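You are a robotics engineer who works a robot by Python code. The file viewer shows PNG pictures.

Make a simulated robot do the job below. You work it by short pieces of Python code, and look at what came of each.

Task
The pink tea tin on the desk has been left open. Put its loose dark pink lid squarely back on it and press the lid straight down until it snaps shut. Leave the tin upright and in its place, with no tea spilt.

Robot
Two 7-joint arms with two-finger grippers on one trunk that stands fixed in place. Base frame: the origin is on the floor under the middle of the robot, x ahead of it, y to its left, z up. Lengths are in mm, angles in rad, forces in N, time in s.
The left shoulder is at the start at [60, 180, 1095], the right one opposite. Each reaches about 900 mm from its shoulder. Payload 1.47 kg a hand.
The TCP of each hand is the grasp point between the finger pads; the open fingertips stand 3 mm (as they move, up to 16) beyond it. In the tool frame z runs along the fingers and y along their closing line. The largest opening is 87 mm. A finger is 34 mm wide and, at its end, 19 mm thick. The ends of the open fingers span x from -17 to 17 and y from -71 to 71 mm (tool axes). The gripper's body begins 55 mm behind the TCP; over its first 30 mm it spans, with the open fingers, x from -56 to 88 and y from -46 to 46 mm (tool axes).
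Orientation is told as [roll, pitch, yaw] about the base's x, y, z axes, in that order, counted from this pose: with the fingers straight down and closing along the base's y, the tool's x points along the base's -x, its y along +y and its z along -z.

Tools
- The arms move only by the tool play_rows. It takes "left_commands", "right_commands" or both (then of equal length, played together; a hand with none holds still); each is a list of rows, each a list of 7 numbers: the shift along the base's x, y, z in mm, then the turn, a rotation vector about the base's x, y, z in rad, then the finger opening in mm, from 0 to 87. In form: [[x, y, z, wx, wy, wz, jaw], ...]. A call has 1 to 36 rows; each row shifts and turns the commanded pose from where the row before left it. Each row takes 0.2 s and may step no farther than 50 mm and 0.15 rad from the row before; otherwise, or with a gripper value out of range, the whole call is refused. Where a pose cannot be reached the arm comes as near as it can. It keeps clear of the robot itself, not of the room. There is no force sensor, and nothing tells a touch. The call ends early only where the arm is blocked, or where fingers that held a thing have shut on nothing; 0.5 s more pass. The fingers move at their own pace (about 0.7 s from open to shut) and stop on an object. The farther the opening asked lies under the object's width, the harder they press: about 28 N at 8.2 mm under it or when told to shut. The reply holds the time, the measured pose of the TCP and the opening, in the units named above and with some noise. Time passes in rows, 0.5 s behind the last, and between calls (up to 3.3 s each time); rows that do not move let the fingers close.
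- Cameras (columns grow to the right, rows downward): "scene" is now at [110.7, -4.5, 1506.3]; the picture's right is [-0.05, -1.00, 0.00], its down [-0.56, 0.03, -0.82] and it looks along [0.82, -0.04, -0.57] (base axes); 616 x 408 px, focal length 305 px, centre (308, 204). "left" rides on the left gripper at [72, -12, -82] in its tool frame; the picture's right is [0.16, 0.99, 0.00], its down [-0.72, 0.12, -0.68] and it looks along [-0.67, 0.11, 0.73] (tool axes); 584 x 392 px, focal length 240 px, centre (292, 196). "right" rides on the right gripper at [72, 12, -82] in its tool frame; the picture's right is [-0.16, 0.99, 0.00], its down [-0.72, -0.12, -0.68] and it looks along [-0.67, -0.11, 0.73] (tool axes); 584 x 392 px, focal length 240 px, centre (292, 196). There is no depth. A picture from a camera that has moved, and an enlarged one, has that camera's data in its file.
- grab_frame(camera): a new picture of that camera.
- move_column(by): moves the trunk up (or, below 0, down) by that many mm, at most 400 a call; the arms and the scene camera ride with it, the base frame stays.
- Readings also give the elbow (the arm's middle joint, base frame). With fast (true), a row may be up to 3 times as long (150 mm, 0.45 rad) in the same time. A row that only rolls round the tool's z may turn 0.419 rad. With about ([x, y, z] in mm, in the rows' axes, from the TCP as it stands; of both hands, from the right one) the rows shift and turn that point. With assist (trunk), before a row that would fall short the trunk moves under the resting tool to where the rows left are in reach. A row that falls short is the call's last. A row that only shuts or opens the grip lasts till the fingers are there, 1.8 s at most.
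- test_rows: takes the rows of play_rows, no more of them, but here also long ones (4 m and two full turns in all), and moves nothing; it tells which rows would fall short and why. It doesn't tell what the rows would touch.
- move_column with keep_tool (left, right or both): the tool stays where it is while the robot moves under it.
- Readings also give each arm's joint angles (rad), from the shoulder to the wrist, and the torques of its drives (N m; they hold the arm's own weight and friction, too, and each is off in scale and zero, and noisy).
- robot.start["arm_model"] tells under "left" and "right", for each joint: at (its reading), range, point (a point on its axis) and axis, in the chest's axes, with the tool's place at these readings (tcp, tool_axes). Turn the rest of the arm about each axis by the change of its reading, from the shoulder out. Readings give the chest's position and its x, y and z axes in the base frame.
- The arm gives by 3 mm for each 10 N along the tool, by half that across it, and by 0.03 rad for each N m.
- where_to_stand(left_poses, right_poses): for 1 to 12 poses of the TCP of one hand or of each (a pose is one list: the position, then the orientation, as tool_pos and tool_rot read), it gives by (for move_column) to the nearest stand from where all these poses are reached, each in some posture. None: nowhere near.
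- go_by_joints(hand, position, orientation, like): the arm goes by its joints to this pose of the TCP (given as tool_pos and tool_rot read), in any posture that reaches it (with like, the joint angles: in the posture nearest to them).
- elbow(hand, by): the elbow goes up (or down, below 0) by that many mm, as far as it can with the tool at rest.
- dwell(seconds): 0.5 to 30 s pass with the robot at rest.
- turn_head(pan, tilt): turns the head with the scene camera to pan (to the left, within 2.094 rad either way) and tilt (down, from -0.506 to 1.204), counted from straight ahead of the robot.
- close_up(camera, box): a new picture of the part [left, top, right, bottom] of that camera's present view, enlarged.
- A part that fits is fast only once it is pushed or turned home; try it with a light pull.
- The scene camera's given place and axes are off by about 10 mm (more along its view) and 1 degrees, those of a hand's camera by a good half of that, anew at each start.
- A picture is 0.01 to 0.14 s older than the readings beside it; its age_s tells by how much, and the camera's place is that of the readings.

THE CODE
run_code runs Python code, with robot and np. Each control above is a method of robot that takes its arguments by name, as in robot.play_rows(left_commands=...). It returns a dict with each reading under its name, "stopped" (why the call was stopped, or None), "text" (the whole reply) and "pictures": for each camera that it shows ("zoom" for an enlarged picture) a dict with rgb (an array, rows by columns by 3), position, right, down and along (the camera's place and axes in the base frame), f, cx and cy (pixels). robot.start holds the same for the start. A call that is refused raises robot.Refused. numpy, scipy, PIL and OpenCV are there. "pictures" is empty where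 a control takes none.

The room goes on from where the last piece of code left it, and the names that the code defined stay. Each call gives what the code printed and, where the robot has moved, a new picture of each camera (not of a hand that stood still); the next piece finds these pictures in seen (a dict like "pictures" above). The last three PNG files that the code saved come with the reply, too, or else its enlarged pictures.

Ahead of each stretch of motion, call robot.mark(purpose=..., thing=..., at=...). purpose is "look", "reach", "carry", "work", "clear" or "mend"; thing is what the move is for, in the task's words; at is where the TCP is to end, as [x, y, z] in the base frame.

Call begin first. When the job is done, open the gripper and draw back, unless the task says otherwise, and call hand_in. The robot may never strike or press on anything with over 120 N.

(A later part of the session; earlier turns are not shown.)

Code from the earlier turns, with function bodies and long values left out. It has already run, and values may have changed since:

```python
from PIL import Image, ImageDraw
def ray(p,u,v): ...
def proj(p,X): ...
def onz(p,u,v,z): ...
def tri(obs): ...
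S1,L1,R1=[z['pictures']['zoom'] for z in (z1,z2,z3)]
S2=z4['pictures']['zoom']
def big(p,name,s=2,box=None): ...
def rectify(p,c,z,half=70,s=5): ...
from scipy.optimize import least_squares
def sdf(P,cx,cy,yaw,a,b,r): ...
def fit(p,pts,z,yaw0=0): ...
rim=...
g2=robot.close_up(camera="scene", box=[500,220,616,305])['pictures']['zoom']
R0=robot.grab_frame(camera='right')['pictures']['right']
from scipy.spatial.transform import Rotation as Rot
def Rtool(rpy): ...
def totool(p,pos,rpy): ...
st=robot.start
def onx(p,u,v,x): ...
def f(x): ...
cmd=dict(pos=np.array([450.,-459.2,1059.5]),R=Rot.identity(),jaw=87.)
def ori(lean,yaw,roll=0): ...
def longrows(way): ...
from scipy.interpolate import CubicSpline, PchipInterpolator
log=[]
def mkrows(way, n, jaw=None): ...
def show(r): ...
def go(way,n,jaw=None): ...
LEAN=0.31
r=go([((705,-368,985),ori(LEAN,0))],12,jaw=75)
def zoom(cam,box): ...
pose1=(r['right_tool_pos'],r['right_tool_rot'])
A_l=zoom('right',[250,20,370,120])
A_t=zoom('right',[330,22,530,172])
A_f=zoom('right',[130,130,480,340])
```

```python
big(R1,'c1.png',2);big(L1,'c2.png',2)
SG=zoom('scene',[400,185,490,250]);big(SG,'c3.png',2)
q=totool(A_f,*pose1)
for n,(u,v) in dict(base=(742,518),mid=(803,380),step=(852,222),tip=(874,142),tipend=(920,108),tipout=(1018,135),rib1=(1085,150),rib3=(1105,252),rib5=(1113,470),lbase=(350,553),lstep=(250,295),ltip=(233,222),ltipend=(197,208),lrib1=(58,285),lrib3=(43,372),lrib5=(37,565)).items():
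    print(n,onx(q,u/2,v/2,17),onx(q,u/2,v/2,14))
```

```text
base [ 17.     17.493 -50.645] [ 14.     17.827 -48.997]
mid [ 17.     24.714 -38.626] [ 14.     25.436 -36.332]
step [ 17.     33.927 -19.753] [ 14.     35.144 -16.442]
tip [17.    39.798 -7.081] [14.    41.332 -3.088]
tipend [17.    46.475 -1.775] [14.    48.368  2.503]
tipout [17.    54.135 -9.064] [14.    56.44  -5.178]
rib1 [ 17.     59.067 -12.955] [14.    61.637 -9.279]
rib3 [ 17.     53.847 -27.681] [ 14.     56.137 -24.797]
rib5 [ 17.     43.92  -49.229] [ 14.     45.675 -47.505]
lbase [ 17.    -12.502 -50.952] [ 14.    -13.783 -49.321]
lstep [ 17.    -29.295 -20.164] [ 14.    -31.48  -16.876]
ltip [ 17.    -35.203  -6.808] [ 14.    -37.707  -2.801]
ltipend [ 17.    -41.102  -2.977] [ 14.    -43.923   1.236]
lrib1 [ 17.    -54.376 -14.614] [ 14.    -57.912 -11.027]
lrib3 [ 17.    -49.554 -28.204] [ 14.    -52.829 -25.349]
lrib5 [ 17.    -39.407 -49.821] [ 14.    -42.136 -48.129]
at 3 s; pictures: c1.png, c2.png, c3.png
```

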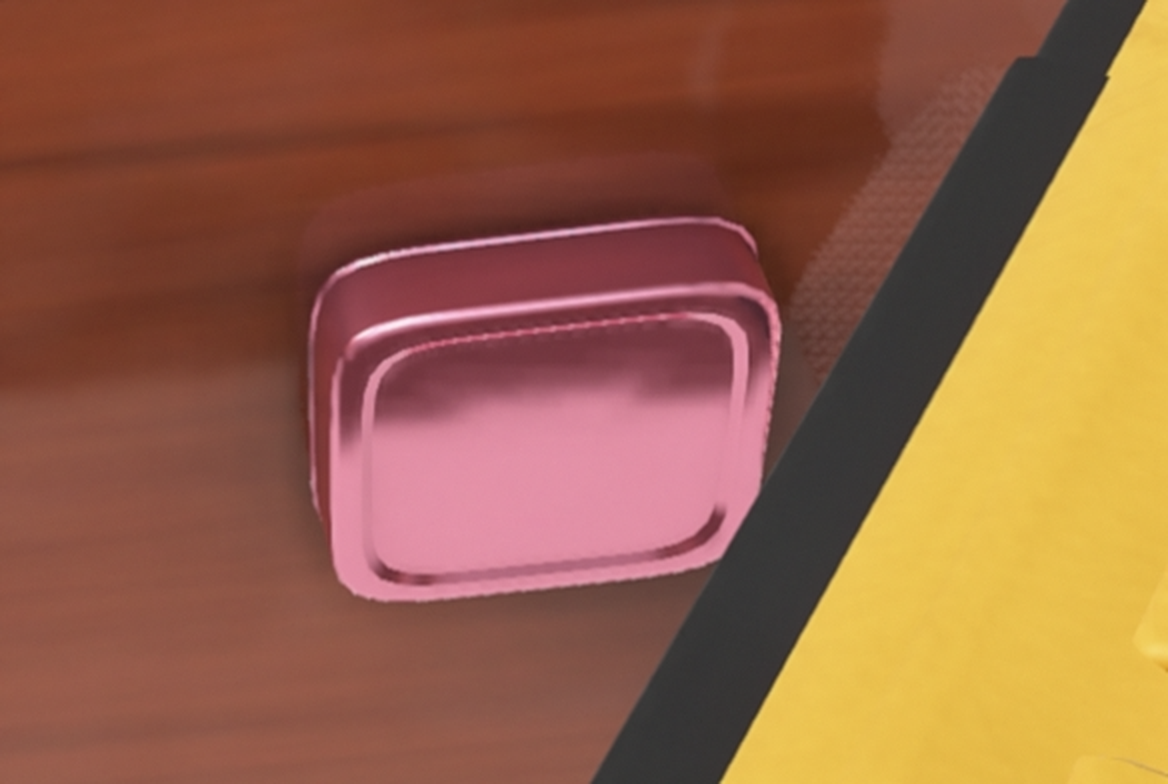

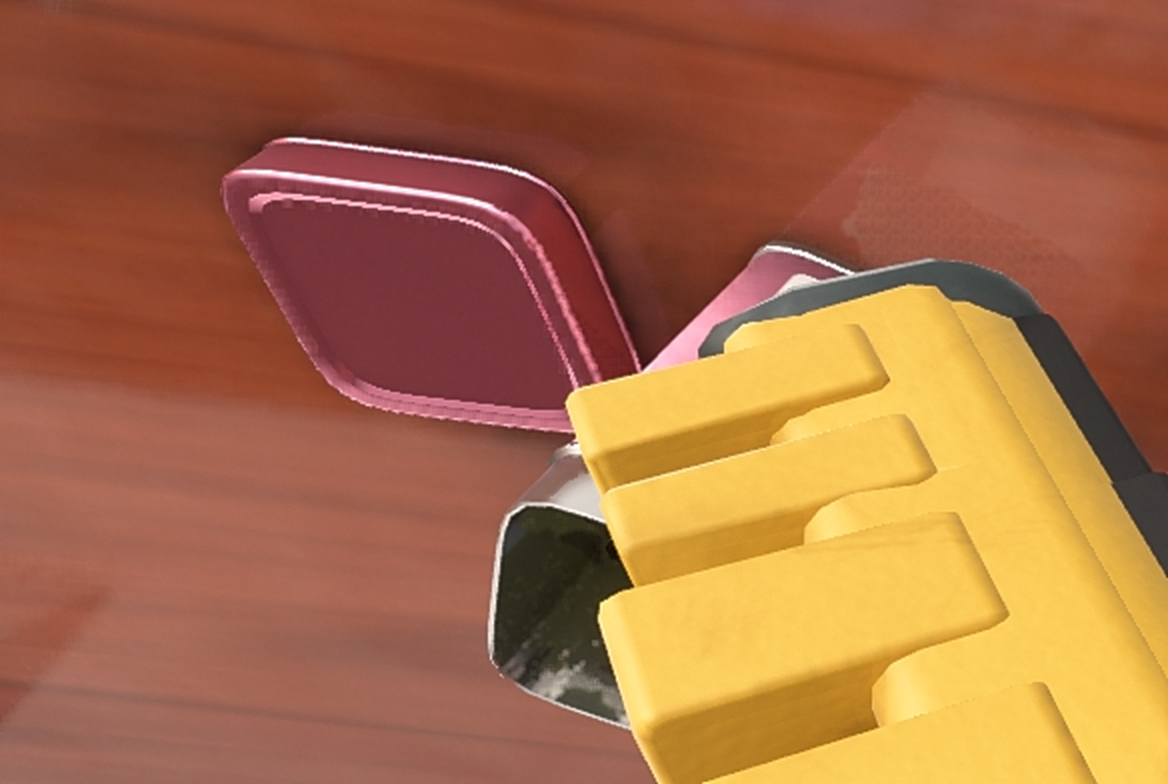

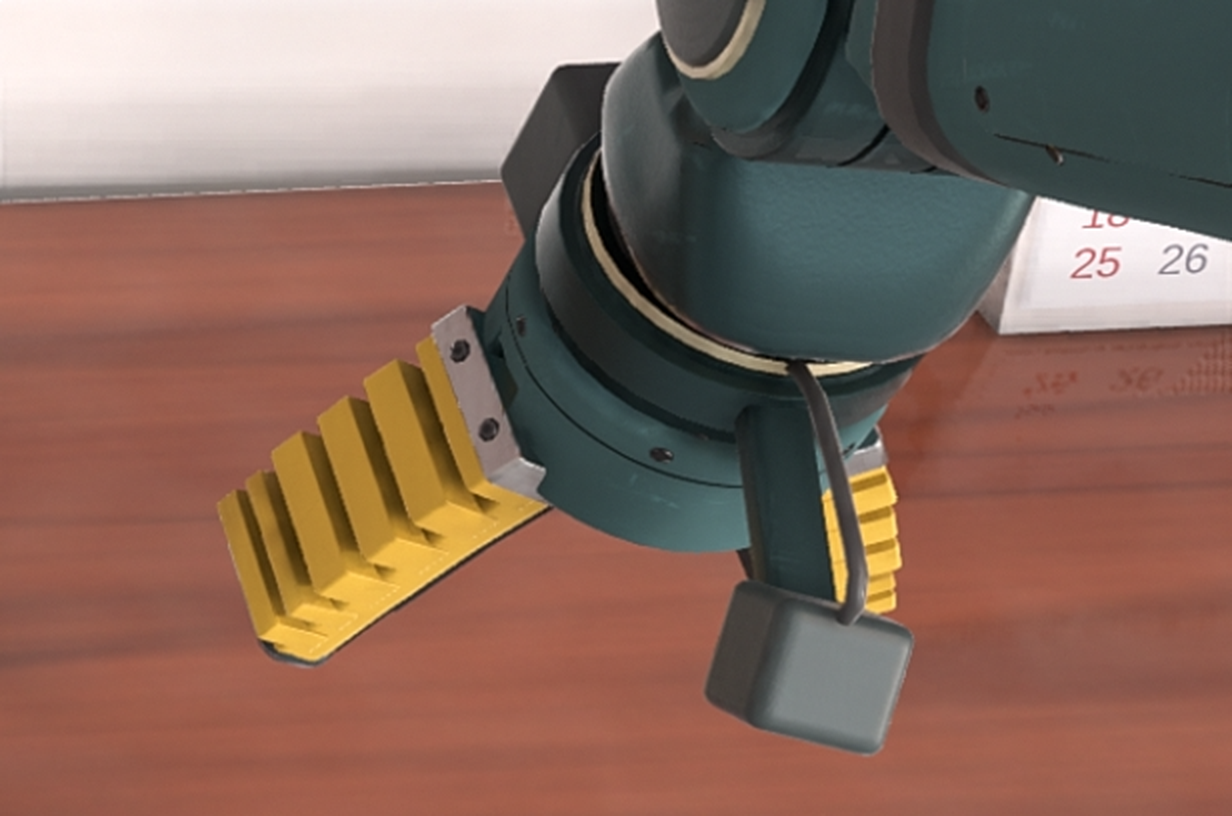

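```python
H=lambda L:np.array(L,float)/2
obs=[] # (camname, viewid, picture, contour, pts)
obs+=[('s','s0',S2,'rim',rim),('s','s0',S2,'base',H([(206,612),(225,637),(270,656),(350,678),(440,701),(480,705),(503,691)])),
      ('s','s0',S2,'lbot',H([(636,540),(722,722),(760,734),(850,731),(950,726),(995,720)])),
      ('s','s0',S2,'lin',H([(720,475),(790,471),(870,468),(905,476),(682,500),(703,570),(725,628),(760,656),(850,657),(950,651),(985,640),(988,620)])),
      ('s','s0',S2,'ltop',H([(690,456),(780,451),(870,447),(915,453),(942,475),(985,555),(1020,625)])),
      ('s','s0',S2,'bead',H([(240,340),(265,364),(330,381),(400,397),(480,414),(525,419),(555,410)]))]
obs+=[('r','r0',R1,'lbot',H([(314,310),(335,273),(380,256),(460,244),(560,232),(660,221),(715,220),(745,235),(311,400),(313,480)])),
      ('r','r0',R1,'lin',H([(376,400),(390,364),(430,348),(520,335),(620,323),(690,316),(725,326),(734,360),(727,430),(716,500),(700,533),(655,551),(540,565),(435,576),(395,571),(376,540),(373,470)])),
      ('r','r0',R1,'ltop',H([(337,572),(355,594),(400,602),(480,596),(580,584),(680,571),(715,561),(772,410)]))]
obs+=[('l','l0',L1,'lbot',H([(290,140),(380,150),(480,163),(530,176),(565,205),(600,280),(632,355)])),
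      ('l','l0',L1,'ltop',H([(228,215),(275,298),(325,377),(360,404),(450,421),(550,431)])),
      ('l','l0',L1,'lin',H([(280,198),(350,206),(450,219),(490,230),(515,262),(545,335),(565,385),(530,409),(450,401),(385,392),(345,372)])),
      ('l','l0',L1,'rim',H([(595,520),(545,504),(520,506),(503,527),(496,580),(491,640),(500,672),(550,700),(615,722)])),
      ('l','l0',L1,'base',H([(775,247),(810,256),(845,271)]))]
obs+=[('r','r1',A_l,'lbot',H([(280,230),(293,197),(320,174),(370,155),(460,135),(560,114),(660,95),(740,82),(785,84),(820,102),(838,130)])),
      ('r','r1',A_l,'lin',H([(345,350),(356,313),(380,292),(420,278),(520,258),(620,240),(715,222),(755,222),(785,238),(800,270),(801,400),(796,540),(787,585),(765,610),(720,624),(600,642),(480,662),(440,662),(413,648),(393,615),(375,520),(355,420)])),
      ('r','r1',A_l,'ltop',H([(290,370),(320,500),(352,640),(372,682),(400,700),(445,706),(550,690),(650,673),(760,654),(805,638),(835,610),(849,565)])),
      ('r','r1',A_t,'rim',H([(343,715),(358,688),(410,630),(470,563),(535,492),(580,461),(625,446),(680,448),(760,464),(850,484),(895,498),(912,518),(903,543),(860,580),(790,636),(700,706),(352,733)])),
      ('r','r1',A_t,'bead',H([(312,640),(330,603),(400,517),(470,432),(515,388),(560,363),(605,357),(680,370),(760,389),(835,408),(865,424)])),
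      ('r','r1',A_t,'base',H([(222,345),(340,115),(370,77),(405,55),(445,51),(520,69),(600,94),(650,113)]))]
P0=dict(zd=784,lx=776,ly=-350,lyaw=0,tx=795,ty=-246,tyaw=-.41,
        a_lbot=38,h_lbot=.8,a_lin=29.5,h_lin=15,a_ltop=37,h_ltop=15.5,a_rim=36,h_rim=109,a_bead=37.3,h_bead=94,a_base=37.5,h_base=1.5,s=22.,r_lin=9)
keys=list(P0)
def corr(p,e,e2=None):
    B=np.stack([p['right'],p['down'],p['along']],1); U,_,V=np.linalg.svd(B);B=U@V
    q=dict(p); q['position']=p['position']+B@e[:3]; B=B@Rot.from_rotvec(e[3:]).as_matrix()
    if e2 is not None:
        q['position']=q['position']+e2[:3];B=Rot.from_rotvec(e2[3:]).as_matrix()@B
    q['right'],q['down'],q['along']=B.T;return q
def onzN(p,pts,z):
    d=p['along']+np.outer((pts[:,0]-p['cx'])/p['f'],p['right'])+np.outer((pts[:,1]-p['cy'])/p['f'],p['down'])
    return p['position']+d*((z-p['position'][2])/d[:,2])[:,None]
def cont(M,c):
    a=M['a_'+c]; rr=M['r_lin'] if c=='lin' else a-M['s']
    o=(M['lx'],M['ly'],M['lyaw']) if c[0]=='l' else (M['tx'],M['ty'],M['tyaw'])
    return o,a,rr,M['zd']+M['h_'+c]
extra=[]
def bundle():
    views=sorted({o[1] for o in obs})
    def unpack(x):
        M=dict(zip(keys,x));k=len(keys)
        E={c:x[k+6*i:k+6*i+6] for i,c in enumerate('slr')};k+=18
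        V={v:x[k+6*i:k+6*i+6] for i,v in enumerate(views)}
        return M,E,V
    def f(x,parts=False):
        M,E,V=unpack(x);res=[]
        for cam,v,p,c,pts in obs:
            q=corr(p,E[cam],V[v]);o,a,rr,z=cont(M,c)
            res.append(sdf(onzN(q,pts,z),*o,a,a,rr)/(0.3 if cam=='r' and v!='r0' else 0.5))
        if parts: return res
        for c in 'slr': res.append(E[c]/(np.array([6,6,9,.012,.012,.012])*(1 if c=='s' else .55)))
        for v in views: res.append(V[v]/np.array([.3,.3,.3,.001,.001,.001]))
        res.append([(M['h_lbot']-.9)/.2,(M['h_base']-1.5)/.5])
        for g in extra: res.append(g(M,E,V))
        return np.concatenate(res)
    r=least_squares(f,np.r_[[P0[k] for k in keys],np.zeros(18+6*len(views))],x_scale='jac')
    M,E,V=unpack(r.x);sd=np.sqrt(np.diag(np.linalg.inv(r.jac.T@r.jac)))
    print({k:(round(float(M[k]),3),round(float(s),3)) for k,s in zip(keys,sd)});print(E);print(V)
    print([(o[1],o[3],round(float(np.sqrt(np.mean(e**2))),2)) for o,e in zip(obs,f(r.x,True))])
    return M,E,V
# symmetry of the fingers in the right camera
pairs=[(A_f,pose1,(852,222),(250,295),15),(A_f,pose1,(1085,150),(58,285),13),(A_f,pose1,(1105,252),(43,372),14),(A_f,pose1,(1113,470),(37,565),15)]
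def sym(M,E,V):
    out=[]
    for p,po,a,b,x in pairs:
        q=totool(corr(p,E['r']),*po);A=onx(q,a[0]/2,a[1]/2,x);B=onx(q,b[0]/2,b[1]/2,x)
        out+=[(A[1]+B[1])/1.0,(A[2]-B[2])/1.0]
    return np.array(out)
extra=[sym]
M,E,V=bundle();print(sym(M,E,V));print(totool(corr(A_f,E['r']),*pose1)['position'])
```

```text
{'zd': (779.782, 3.432), 'lx': (778.766, 2.92), 'ly': (-349.441, 0.628), 'lyaw': (-0.002, 0.003), 'tx': (797.491, 2.937), 'ty': (-244.067, 0.79), 'tyaw': (-0.411, 0.004), 'a_lbot': (38.825, 0.281), 'h_lbot': (0.844, 0.194), 'a_lin': (30.575, 0.156), 'h_lin': (16.467, 0.35), 'a_ltop': (37.967, 0.252), 'h_ltop': (16.396, 0.415), 'a_rim': (36.081, 0.196), 'h_rim': (113.288, 0.646), 'a_bead': (37.228, 0.275), 'h_bead': (94.207, 0.633), 'a_base': (36.821, 0.271), 'h_base': (1.85, 0.389), 's': (23.455, 0.222), 'r_lin': (10.343, 0.34)}
{'s': array([-7.528, -3.115, -1.55 , -0.012, -0.003,  0.016]), 'l': array([ 1.069,  4.728, -5.215,  0.012,  0.008,  0.002]), 'r': array([-1.98 , -0.49 , -2.374,  0.005,  0.005,  0.01 ])}
{'l0': array([0.014, 0.011, 0.041, 0.   , 0.   , 0.   ]), 'r0': array([ 0.148, -0.044, -0.024, -0.   ,  0.   , -0.   ]), 'r1': array([-0.165,  0.014, -0.024,  0.001, -0.   ,  0.   ]), 's0': array([ 0.004,  0.019,  0.007,  0.   ,  0.   , -0.   ])}
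[('s0', 'rim', 0.95), ('s0', 'base', 1.11), ('s0', 'lbot', 0.68), ('s0', 'lin', 1.16), ('s0', 'ltop', 0.73), ('s0', 'bead', 0.84), ('r0', 'lbot', 0.74), ('r0', 'lin', 0.71), ('r0', 'ltop', 0.59), ('l0', 'lbot', 0.61), ('l0', 'ltop', 1.32), ('l0', 'lin', 1.54), ('l0', 'rim', 0.46), ('l0', 'base', 0.53), ('r1', 'lbot', 0.78), ('r1', 'lin', 0.72), ('r1', 'ltop', 0.89), ('r1', 'rim', 1.06), ('r1', 'bead', 0.76), ('r1', 'base', 0.96)]
[ 0.671 -0.575 -0.09  -0.089 -0.448 -1.057 -0.216 -0.516]
[ 74.994   9.66  -82.666]
at 3 s; pictures: none, as the robot has not moved
```

```python
robot.mark(purpose="reach",thing="dark pink lid",at=[780,-351,796])
r=go([((745,-355,900),ori(LEAN,0)),((768,-351,832),ori(LEAN,0))],10,jaw=79)
pose2=(r['right_tool_pos'],r['right_tool_rot'])
```

```text
stopped None t 5.3
right_tool_pos [767.7, -351.3, 831.5]
right_tool_rot [0.002, -0.309, -0.001]
right_grip_width 79.2
right_joint angles [0.265, 1.225, -0.052, 0.771, -0.267, 0.761, -0.169]
right_joint torques [-10.22, -28.06, 1.79, -7.79, -0.11, -0.42, 0.07]
chest position [29.4, 0.8, 1095.5]
cmd [ 768. -351.  832.] [ 0.   -0.31  0.  ] 79
at 5 s; pictures: scene, right
```

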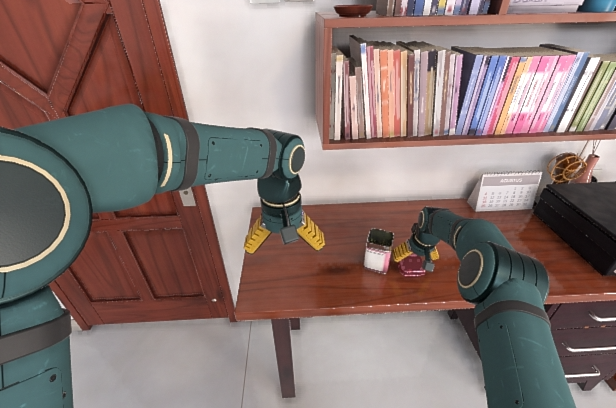

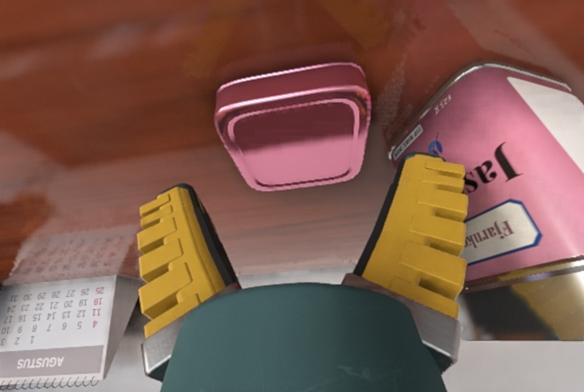

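```python
def outline(o,a,rr,z,n=8):
    pts=[]
    for k,(sx,sy) in enumerate([(1,1),(-1,1),(-1,-1),(1,-1)]):
        for t in np.linspace(0,np.pi/2,n)+k*np.pi/2:
            pts.append([sx*(a-rr)+rr*np.cos(t),sy*(a-rr)+rr*np.sin(t)])
    pts=np.array(pts+pts[:1]);d=np.r_[0,np.cumsum(np.linalg.norm(np.diff(pts,axis=0),axis=1))]
    s=np.linspace(0,d[-1],100,endpoint=False);pts=np.stack([np.interp(s,d,pts[:,0]),np.interp(s,d,pts[:,1])],1)
    c,s=np.cos(o[2]),np.sin(o[2])
    return np.stack([o[0]+c*pts[:,0]-s*pts[:,1],o[1]+s*pts[:,0]+c*pts[:,1],np.full(len(pts),z)],1)
def overlay(p,e,curves,name,s=2,e2=None):
    q=corr(p,e,e2);im=Image.fromarray(np.asarray(p['rgb']).astype(np.uint8));im=im.resize((im.width*s,im.height*s),Image.LANCZOS);d=ImageDraw.Draw(im)
    for C,col in zip(curves,['lime','cyan','yellow','red','blue','orange','white','magenta']):
        for u,v in proj(q,C)*s: d.ellipse([u-1,v-1,u+1,v+1],fill=col)
    im.save(name)
B_l=zoom('right',[180,50,404,200]);B_t=zoom('right',[300,50,584,350]);B_s=zoom('scene',[355,215,455,282]);B_L=zoom('left',[10,110,150,220]);B_f=zoom('right',[130,130,480,340])
cur=[outline(*cont(M,c)) for c in ('lbot','lin','ltop','rim','bead','base')]
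overlay(B_l,E['r'],cur,'d1.png');overlay(B_t,E['r'],cur,'d2.png');big(B_s,'d3.png')
```

```text
at 5 s; pictures: d1.png, d2.png, d3.png
```

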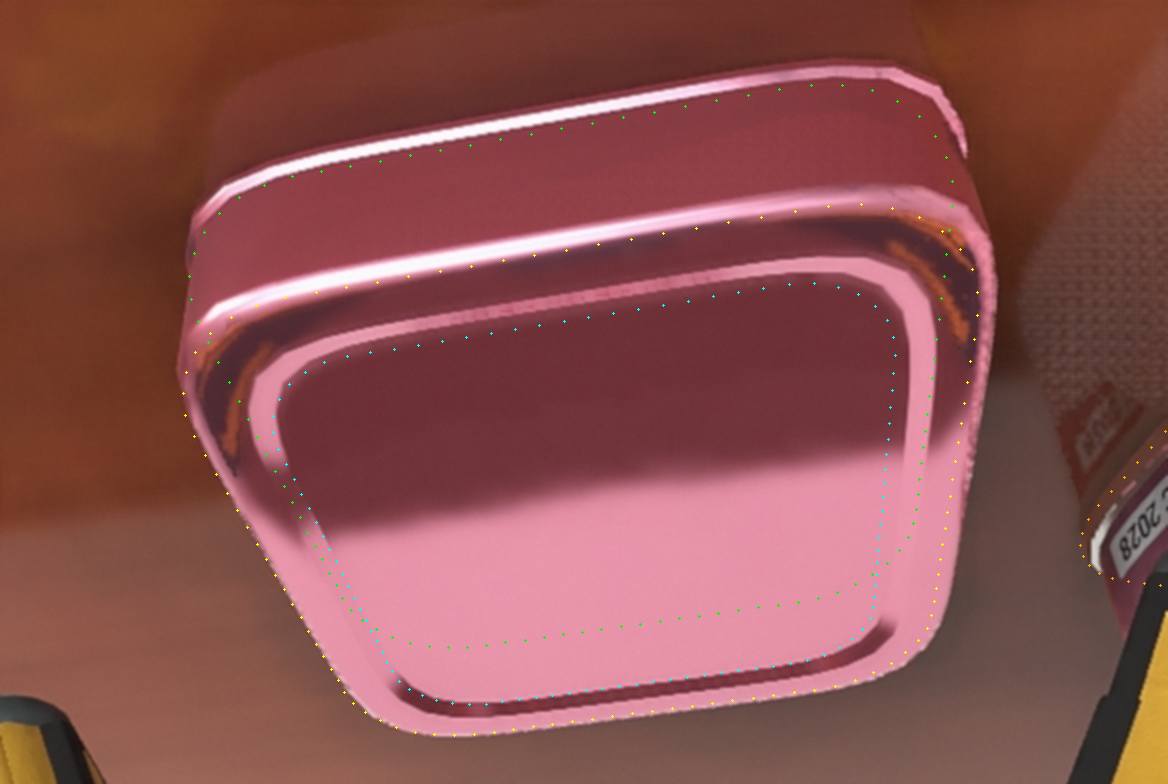

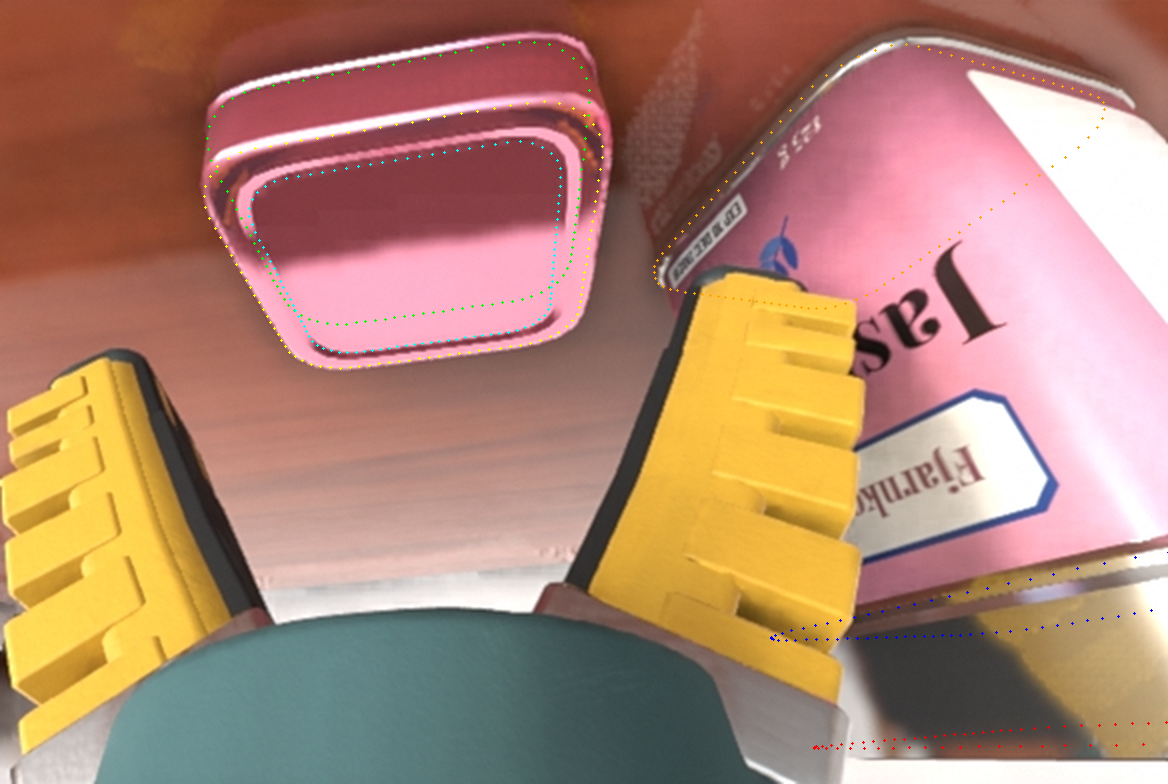

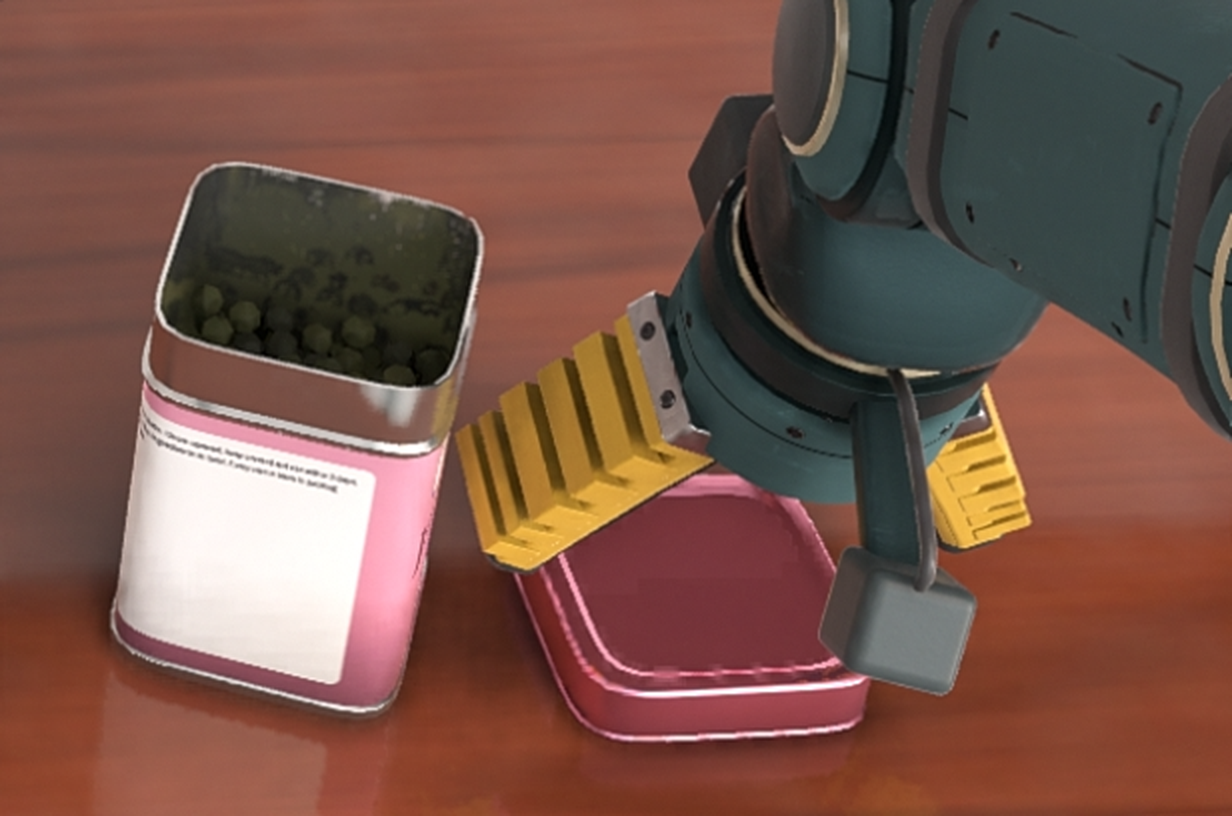

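```python
B_s2=zoom('scene',[375,235,425,275]);big(B_s2,'e1.png');big(B_L,'e2.png');big(B_f,'e3.png')
print({k:v for k,v in B_s2.items() if k!='rgb'})
```

```text
{'position': array([ 110.5,   -4.4, 1506.4]), 'right': array([-0.045, -0.999,  0.   ]), 'down': array([-0.564,  0.025, -0.825]), 'along': array([ 0.824, -0.037, -0.565]), 'f': 3107.8, 'cx': -630.4, 'cy': -316.2, 'age_s': 0.083}
at 5 s; pictures: e1.png, e2.png, e3.png
```

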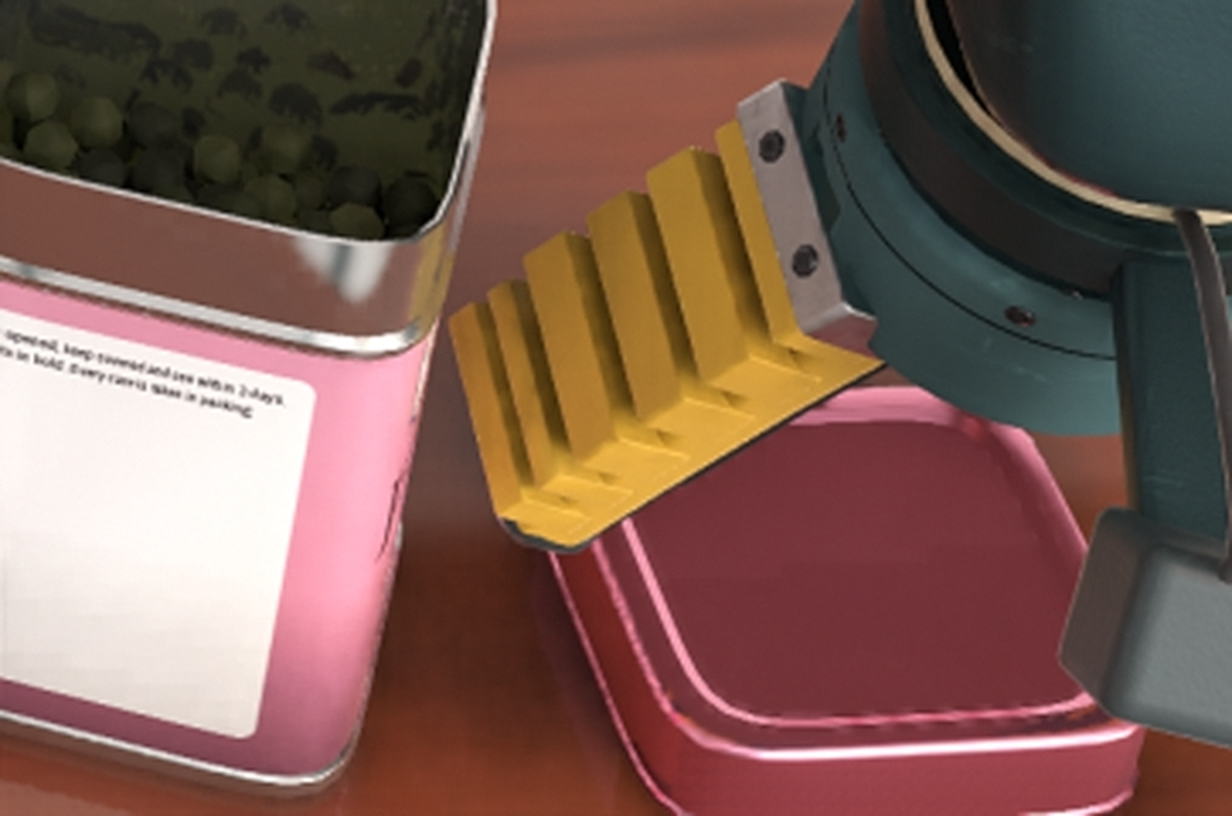

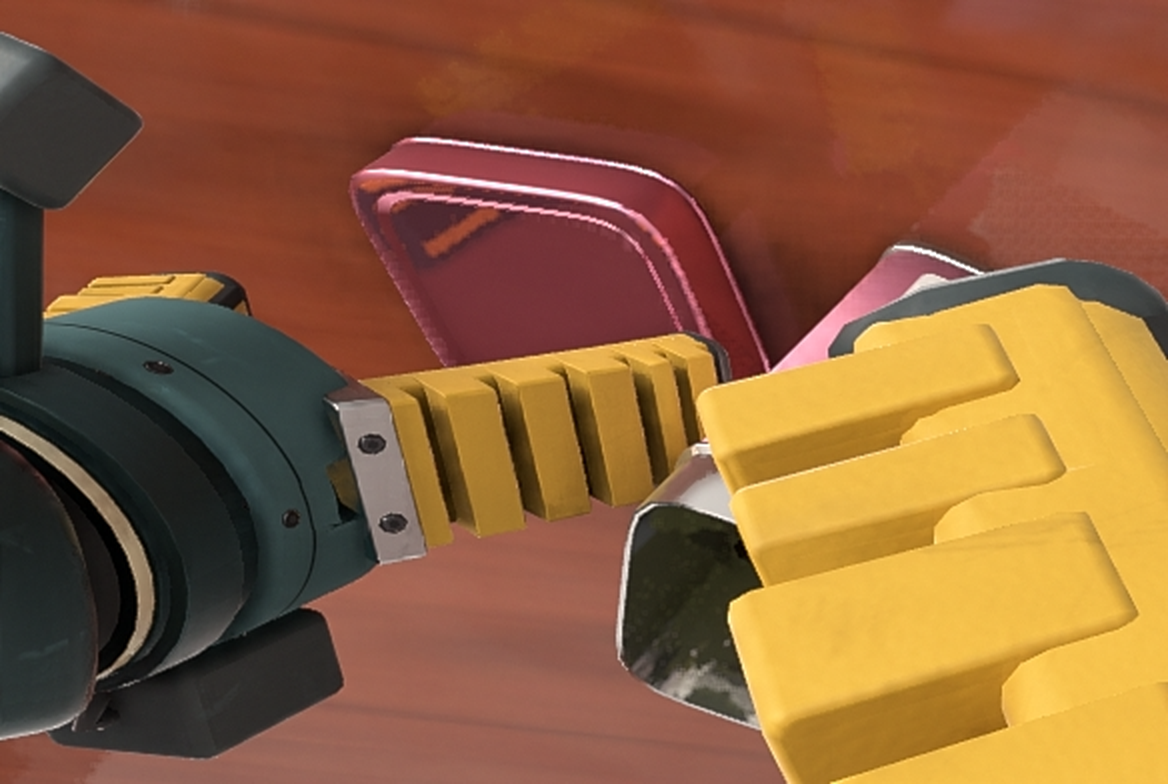

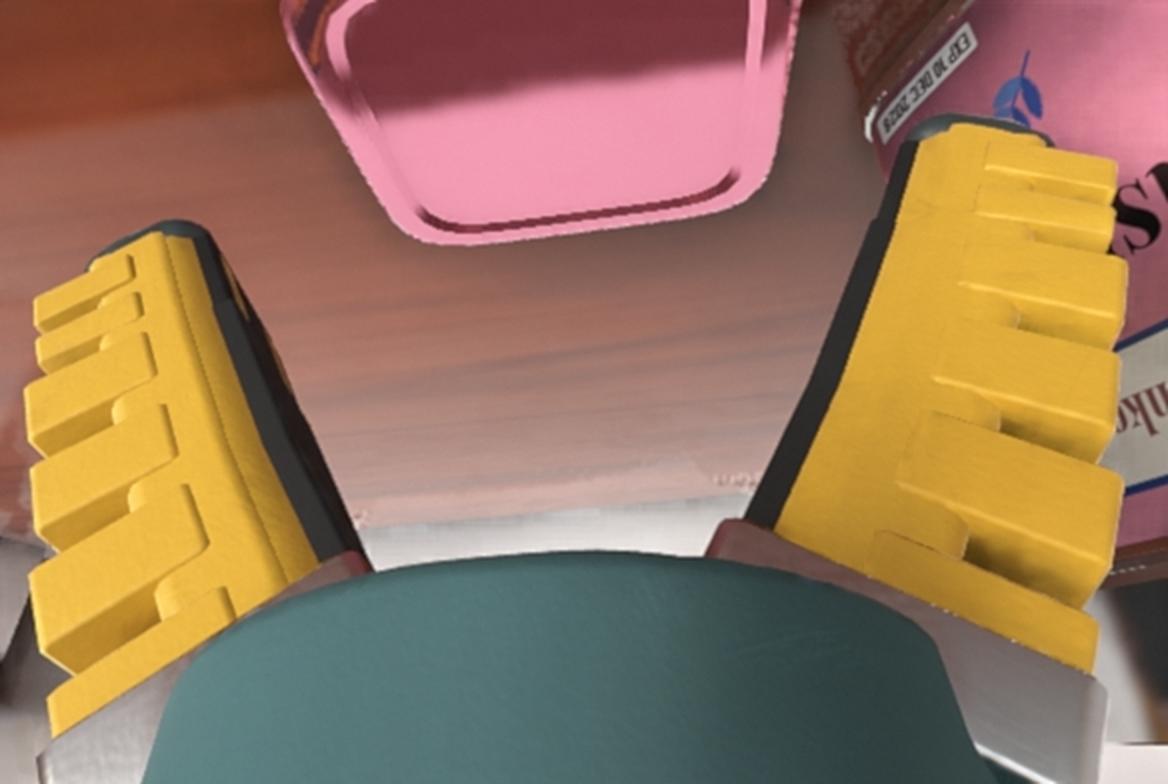

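```python
obs+=[('r','r2',B_l,'lbot',H([(198,217),(228,189),(280,168),(400,142),(550,113),(700,86),(820,68),(890,70),(935,91),(958,125)])),
      ('r','r2',B_l,'lin',H([(274,420),(282,385),(312,357),(365,340),(500,317),(650,293),(790,273),(850,274),(893,298),(909,345),(905,450),(890,570),(878,620),(855,643),(800,658),(650,679),(500,701),(450,703),(415,692),(400,675),(300,490)])),
      ('r','r2',B_l,'ltop',H([(192,420),(270,560),(345,690),(378,720),(430,735),(490,735),(650,712),(800,692),(870,680),(915,658),(938,620)])),
      ('r','r2',B_t,'base',H([(665,272),(700,218),(770,135),(835,72),(880,46),(920,39),(980,49),(1060,72),(1115,91)])),
      ('r','r2',B_t,'bead',H([(880,620),(1000,596),(1150,566)]))]
pose0=(st['right_tool_pos'],st['right_tool_rot'])
PV={'g2':('s','s0',g2,pose0,'r0'),'SG':('s','s0',SG,pose1,'r1'),'Bs':('s','s0',B_s,pose2,'r2'),'Bs2':('s','s0',B_s2,pose2,'r2'),'BL':('l','l0',B_L,pose2,'r2'),'Bf':('r',None,B_f,pose2,None)}
N,F,Mi=(1,1,1),(-1,1,1),(1,-1,1)
LM={'scr':([10,42,-60],[('g2',F,579,342),('SG',F,460,350),('Bs2',F,771,146),('BL',F,392,523),('g2',N,654,419),('SG',N,489,429),('Bs2',N,805,260),('BL',N,371,443)]),
'b1':([0,35,-80],[('g2',N,671,299),('SG',N,520,326),('Bs2',N,840,126),('BL',N,291,519)]),
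'b2':([30,18,-80],[('g2',N,905,426),('SG',N,661,455),('Bs2',N,1019,315),('BL',N,158,367)]),
'rib1':([16,65,-10],[('Bs2',N,497,514),('Bf',N,1116,161),('Bs2',F,449,318),('Bs',Mi,1030,524),('Bf',Mi,33,300)]),
'rib3':([16,58,-25],[('Bs2',N,573,460),('Bf',N,1127,260),('BL',N,629,367),('Bs2',F,524,260),('BL',F,654,497),('Bf',Mi,24,388)]),
'rib5':([16,46,-47],[('Bs2',N,698,372),('Bf',N,1124,475),('BL',N,494,387),('Bs2',F,647,174),('BL',F,524,527),('Bf',Mi,29,574)]),
'brk':([18,40,-58],[('Bs2',N,803,333),('Bf',N,1107,682),('BL',N,388,401),('g2',N,669,463),('SG',N,487,479),('Bs2',F,737,107),('BL',F,425,556),('g2',F,526,323),('SG',F,431,326),('Bf',Mi,38,755)])}
qs=[totool(p,*po) for p,po in ((R1,pose0),(R0,pose0),(A_f,pose1),(A_l,pose1),(A_t,pose1),(B_f,pose2),(B_l,pose2),(B_t,pose2))]
MOUNT={k:np.mean([q[k] for q in qs],0) for k in ('position','right','down','along')};print(MOUNT,[q['position'] for q in qs])
def intool(p): q=dict(p);q.update(MOUNT);return q
def bundle():
    views=sorted({o[1] for o in obs})
    def unpack(x):
        M=dict(zip(keys,x));k=len(keys)
        E={c:x[k+6*i:k+6*i+6] for i,c in enumerate('slr')};k+=18
        V={v:x[k+6*i:k+6*i+6] for i,v in enumerate(views)};k+=6*len(views)
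        L={v:x[k+3*i:k+3*i+3] for i,v in enumerate(LM)}
        return M,E,V,L
    def f(x,parts=False):
        M,E,V,L=unpack(x);res=[]
        for cam,v,p,c,pts in obs:
            q=corr(p,E[cam],V[v]);o,a,rr,z=cont(M,c)
            X=onzN(q,pts,z);d=X-q['position'];sn=abs(d[:,2])/np.linalg.norm(d,axis=1)
            res.append(sdf(X,*o,a,a,rr)*np.minimum(1,sn*1.5)/(0.3 if cam=='r' and v!='r0' else 0.5))
        for n,(x0,ob) in LM.items():
            rr=[]
            for pv,sg,u,v in ob:
                cam,vw,p,po,hv=PV[pv];X=L[n]*np.array(sg)
                if cam=='r': q=corr(intool(p),E['r'])
                else:
                    q=corr(p,E[cam],V[vw]);X=Rtool(po[1])@X+np.array(po[0])
                rr.append((proj(q,X)-np.array([u,v])/2)*((X-q['position'])@q['along'])/q['f']/0.6)
            res.append(np.concatenate(rr))
        if parts: return res
        for c in 'slr': res.append(E[c]/(np.array([6,6,9,.012,.012,.012])*(1 if c=='s' else .55)))
        for v in views: res.append(V[v]/np.array([.3,.3,.3,.001,.001,.001]))
        res.append([(M['h_lbot']-.9)/.2,(M['h_base']-1.5)/.5])
        return np.concatenate(res)
    r=least_squares(f,np.r_[[P0[k] for k in keys],np.zeros(18+6*len(views)),np.concatenate([v[0] for v in LM.values()])],x_scale='jac')
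    M,E,V,L=unpack(r.x);sd=np.sqrt(np.diag(np.linalg.inv(r.jac.T@r.jac)))
    print({k:(round(float(M[k]),3),round(float(s),3)) for k,s in zip(keys,sd)});print(E);print(V);print(L)
    print([(o,round(float(np.sqrt(np.mean(e**2))),2)) for o,e in zip([(o[1],o[3]) for o in obs]+list(LM),f(r.x,True))])
    return M,E,V,L
M,E,V,L=bundle();print(corr(intool(B_f),E['r'])['position'])
q=corr(intool(B_f),E['r'])
for n,(u,v) in dict(step=(872,222),tip=(903,143),tipend=(955,113),lstep=(232,300),ltip=(208,235),ltipend=(172,219)).items(): print(n,onx(q,u/2,v/2,16),onx(q,u/2,v/2,14))
X=Rtool(pose2[1])@(L['rib1']*F)+pose2[0];print(X,sdf(X[None],M['tx'],M['ty'],M['tyaw'],36.5,36.5,13))
```

```text
{'position': array([ 73.116,  11.685, -81.859]), 'right': array([-0.157,  0.988,  0.   ]), 'down': array([-0.724, -0.115, -0.68 ]), 'along': array([-0.671, -0.107,  0.734])} [array([ 72.429,  11.527, -82.472]), array([ 72.429,  11.527, -82.472]), array([ 72.735,  11.306, -81.256]), array([ 72.735,  11.306, -81.256]), array([ 72.735,  11.306, -81.256]), array([ 73.954,  12.169, -82.053]), array([ 73.954,  12.169, -82.053]), array([ 73.954,  12.169, -82.053])]
{'zd': (784.483, 1.955), 'lx': (769.112, 0.692), 'ly': (-348.454, 0.301), 'lyaw': (-0.001, 0.003), 'tx': (787.753, 0.761), 'ty': (-244.072, 0.337), 'tyaw': (-0.409, 0.003), 'a_lbot': (38.552, 0.18), 'h_lbot': (0.874, 0.191), 'a_lin': (30.302, 0.082), 'h_lin': (16.236, 0.302), 'a_ltop': (37.452, 0.145), 'h_ltop': (16.476, 0.333), 'a_rim': (35.79, 0.108), 'h_rim': (112.312, 0.375), 'a_bead': (36.837, 0.206), 'h_bead': (93.281, 0.364), 'a_base': (36.466, 0.182), 'h_base': (1.664, 0.328), 's': (23.175, 0.184), 'r_lin': (10.317, 0.278)}
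{'s': array([-3.505,  2.483, -6.157, -0.008, -0.005,  0.019]), 'l': array([ 0.259,  0.905, -9.616,  0.013,  0.006,  0.003]), 'r': array([-2.725, -1.41 , -9.468,  0.009,  0.006,  0.009])}
{'l0': array([-0.019, -0.001,  0.031,  0.   ,  0.   ,  0.   ]), 'r0': array([ 0.022,  0.051, -0.19 , -0.   ,  0.001,  0.   ]), 'r1': array([-0.701,  0.339,  0.057,  0.001, -0.   ,  0.001]), 'r2': array([ 0.62 , -0.386, -0.005, -0.   , -0.001, -0.001]), 's0': array([-0.008,  0.009, -0.001,  0.   ,  0.   , -0.   ])}
{'scr': array([  9.368,  37.03 , -71.043]), 'b1': array([ -1.208,  34.265, -89.839]), 'b2': array([ 29.5  ,  17.353, -89.633]), 'rib1': array([ 16.354,  68.707, -11.01 ]), 'rib3': array([ 16.718,  61.271, -27.407]), 'rib5': array([ 16.736,  48.641, -51.422]), 'brk': array([ 18.1  ,  39.023, -67.386])}
[(('s0', 'rim'), 1.05), (('s0', 'base'), 1.0), (('s0', 'lbot'), 0.78), (('s0', 'lin'), 1.17), (('s0', 'ltop'), 0.75), (('s0', 'bead'), 0.66), (('r0', 'lbot'), 0.79), (('r0', 'lin'), 0.68), (('r0', 'ltop'), 0.56), (('l0', 'lbot'), 0.57), (('l0', 'ltop'), 1.22), (('l0', 'lin'), 1.52), (('l0', 'rim'), 0.65), (('l0', 'base'), 0.7), (('r1', 'lbot'), 0.88), (('r1', 'lin'), 0.76), (('r1', 'ltop'), 0.98), (('r1', 'rim'), 0.87), (('r1', 'bead'), 0.83), (('r1', 'base'), 1.2), (('r2', 'lbot'), 0.74), (('r2', 'lin'), 0.92), (('r2', 'ltop'), 0.85), (('r2', 'base'), 1.66), (('r2', 'bead'), 0.31), ('scr', 0.7), ('b1', 0.61), ('b2', 0.58), ('rib1', 0.19), ('rib3', 0.29), ('rib5', 0.72), ('brk', 1.03)]
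[ 80.92   10.171 -87.848]
step [ 16.     39.45  -16.123] [ 14.     40.353 -13.914]
tip [16.    47.697 -1.871] [14.    48.853  0.778]
tipend [16.    55.998  3.09 ] [14.    57.41   5.891]
lstep [ 16.    -39.184 -15.562] [ 14.    -40.705 -13.335]
ltip [ 16.    -46.85   -1.348] [ 14.    -48.607   1.317]
ltipend [ 16.    -53.99    3.675] [ 14.    -55.967   6.495]
[ 779.959 -282.627  847.093] [1.971]
at 5 s; pictures: none, as the robot has not moved
```

```python
robot.mark(purpose="reach",thing="dark pink lid",at=[770.5,-349.3,802.5])
r=go([((768.3,-350.8,817),ori(LEAN,0)),((770.5,-349.3,802.5),ori(LEAN,0))],7,jaw=75.5)
pose3=(r['right_tool_pos'],r['right_tool_rot'])
C_s=zoom('scene',[365,230,445,285]);C_L=zoom('left',[20,110,140,195]);C_f=zoom('right',[120,70,480,310])
big(C_s,'f1.png');big(C_L,'f2.png');overlay(C_f,E['r'],[outline(*cont(M,c)) for c in ('lbot','lin','ltop','base')],'f3.png')
```

```text
stopped None t 6.9
right_tool_pos [770.7, -350.3, 803.1]
right_tool_rot [0.002, -0.31, 0.0]
right_grip_width 75.9
right_joint angles [0.278, 1.3, -0.051, 0.698, -0.265, 0.759, -0.178]
right_joint torques [-9.28, -26.42, 2.47, -8.49, 0.11, -0.23, 0.07]
chest position [29.5, 0.7, 1095.4]
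cmd [ 770.5 -349.3  802.5] [ 0.   -0.31  0.  ] 75.5
at 7 s; pictures: scene, right, f1.png, f2.png, f3.png
```

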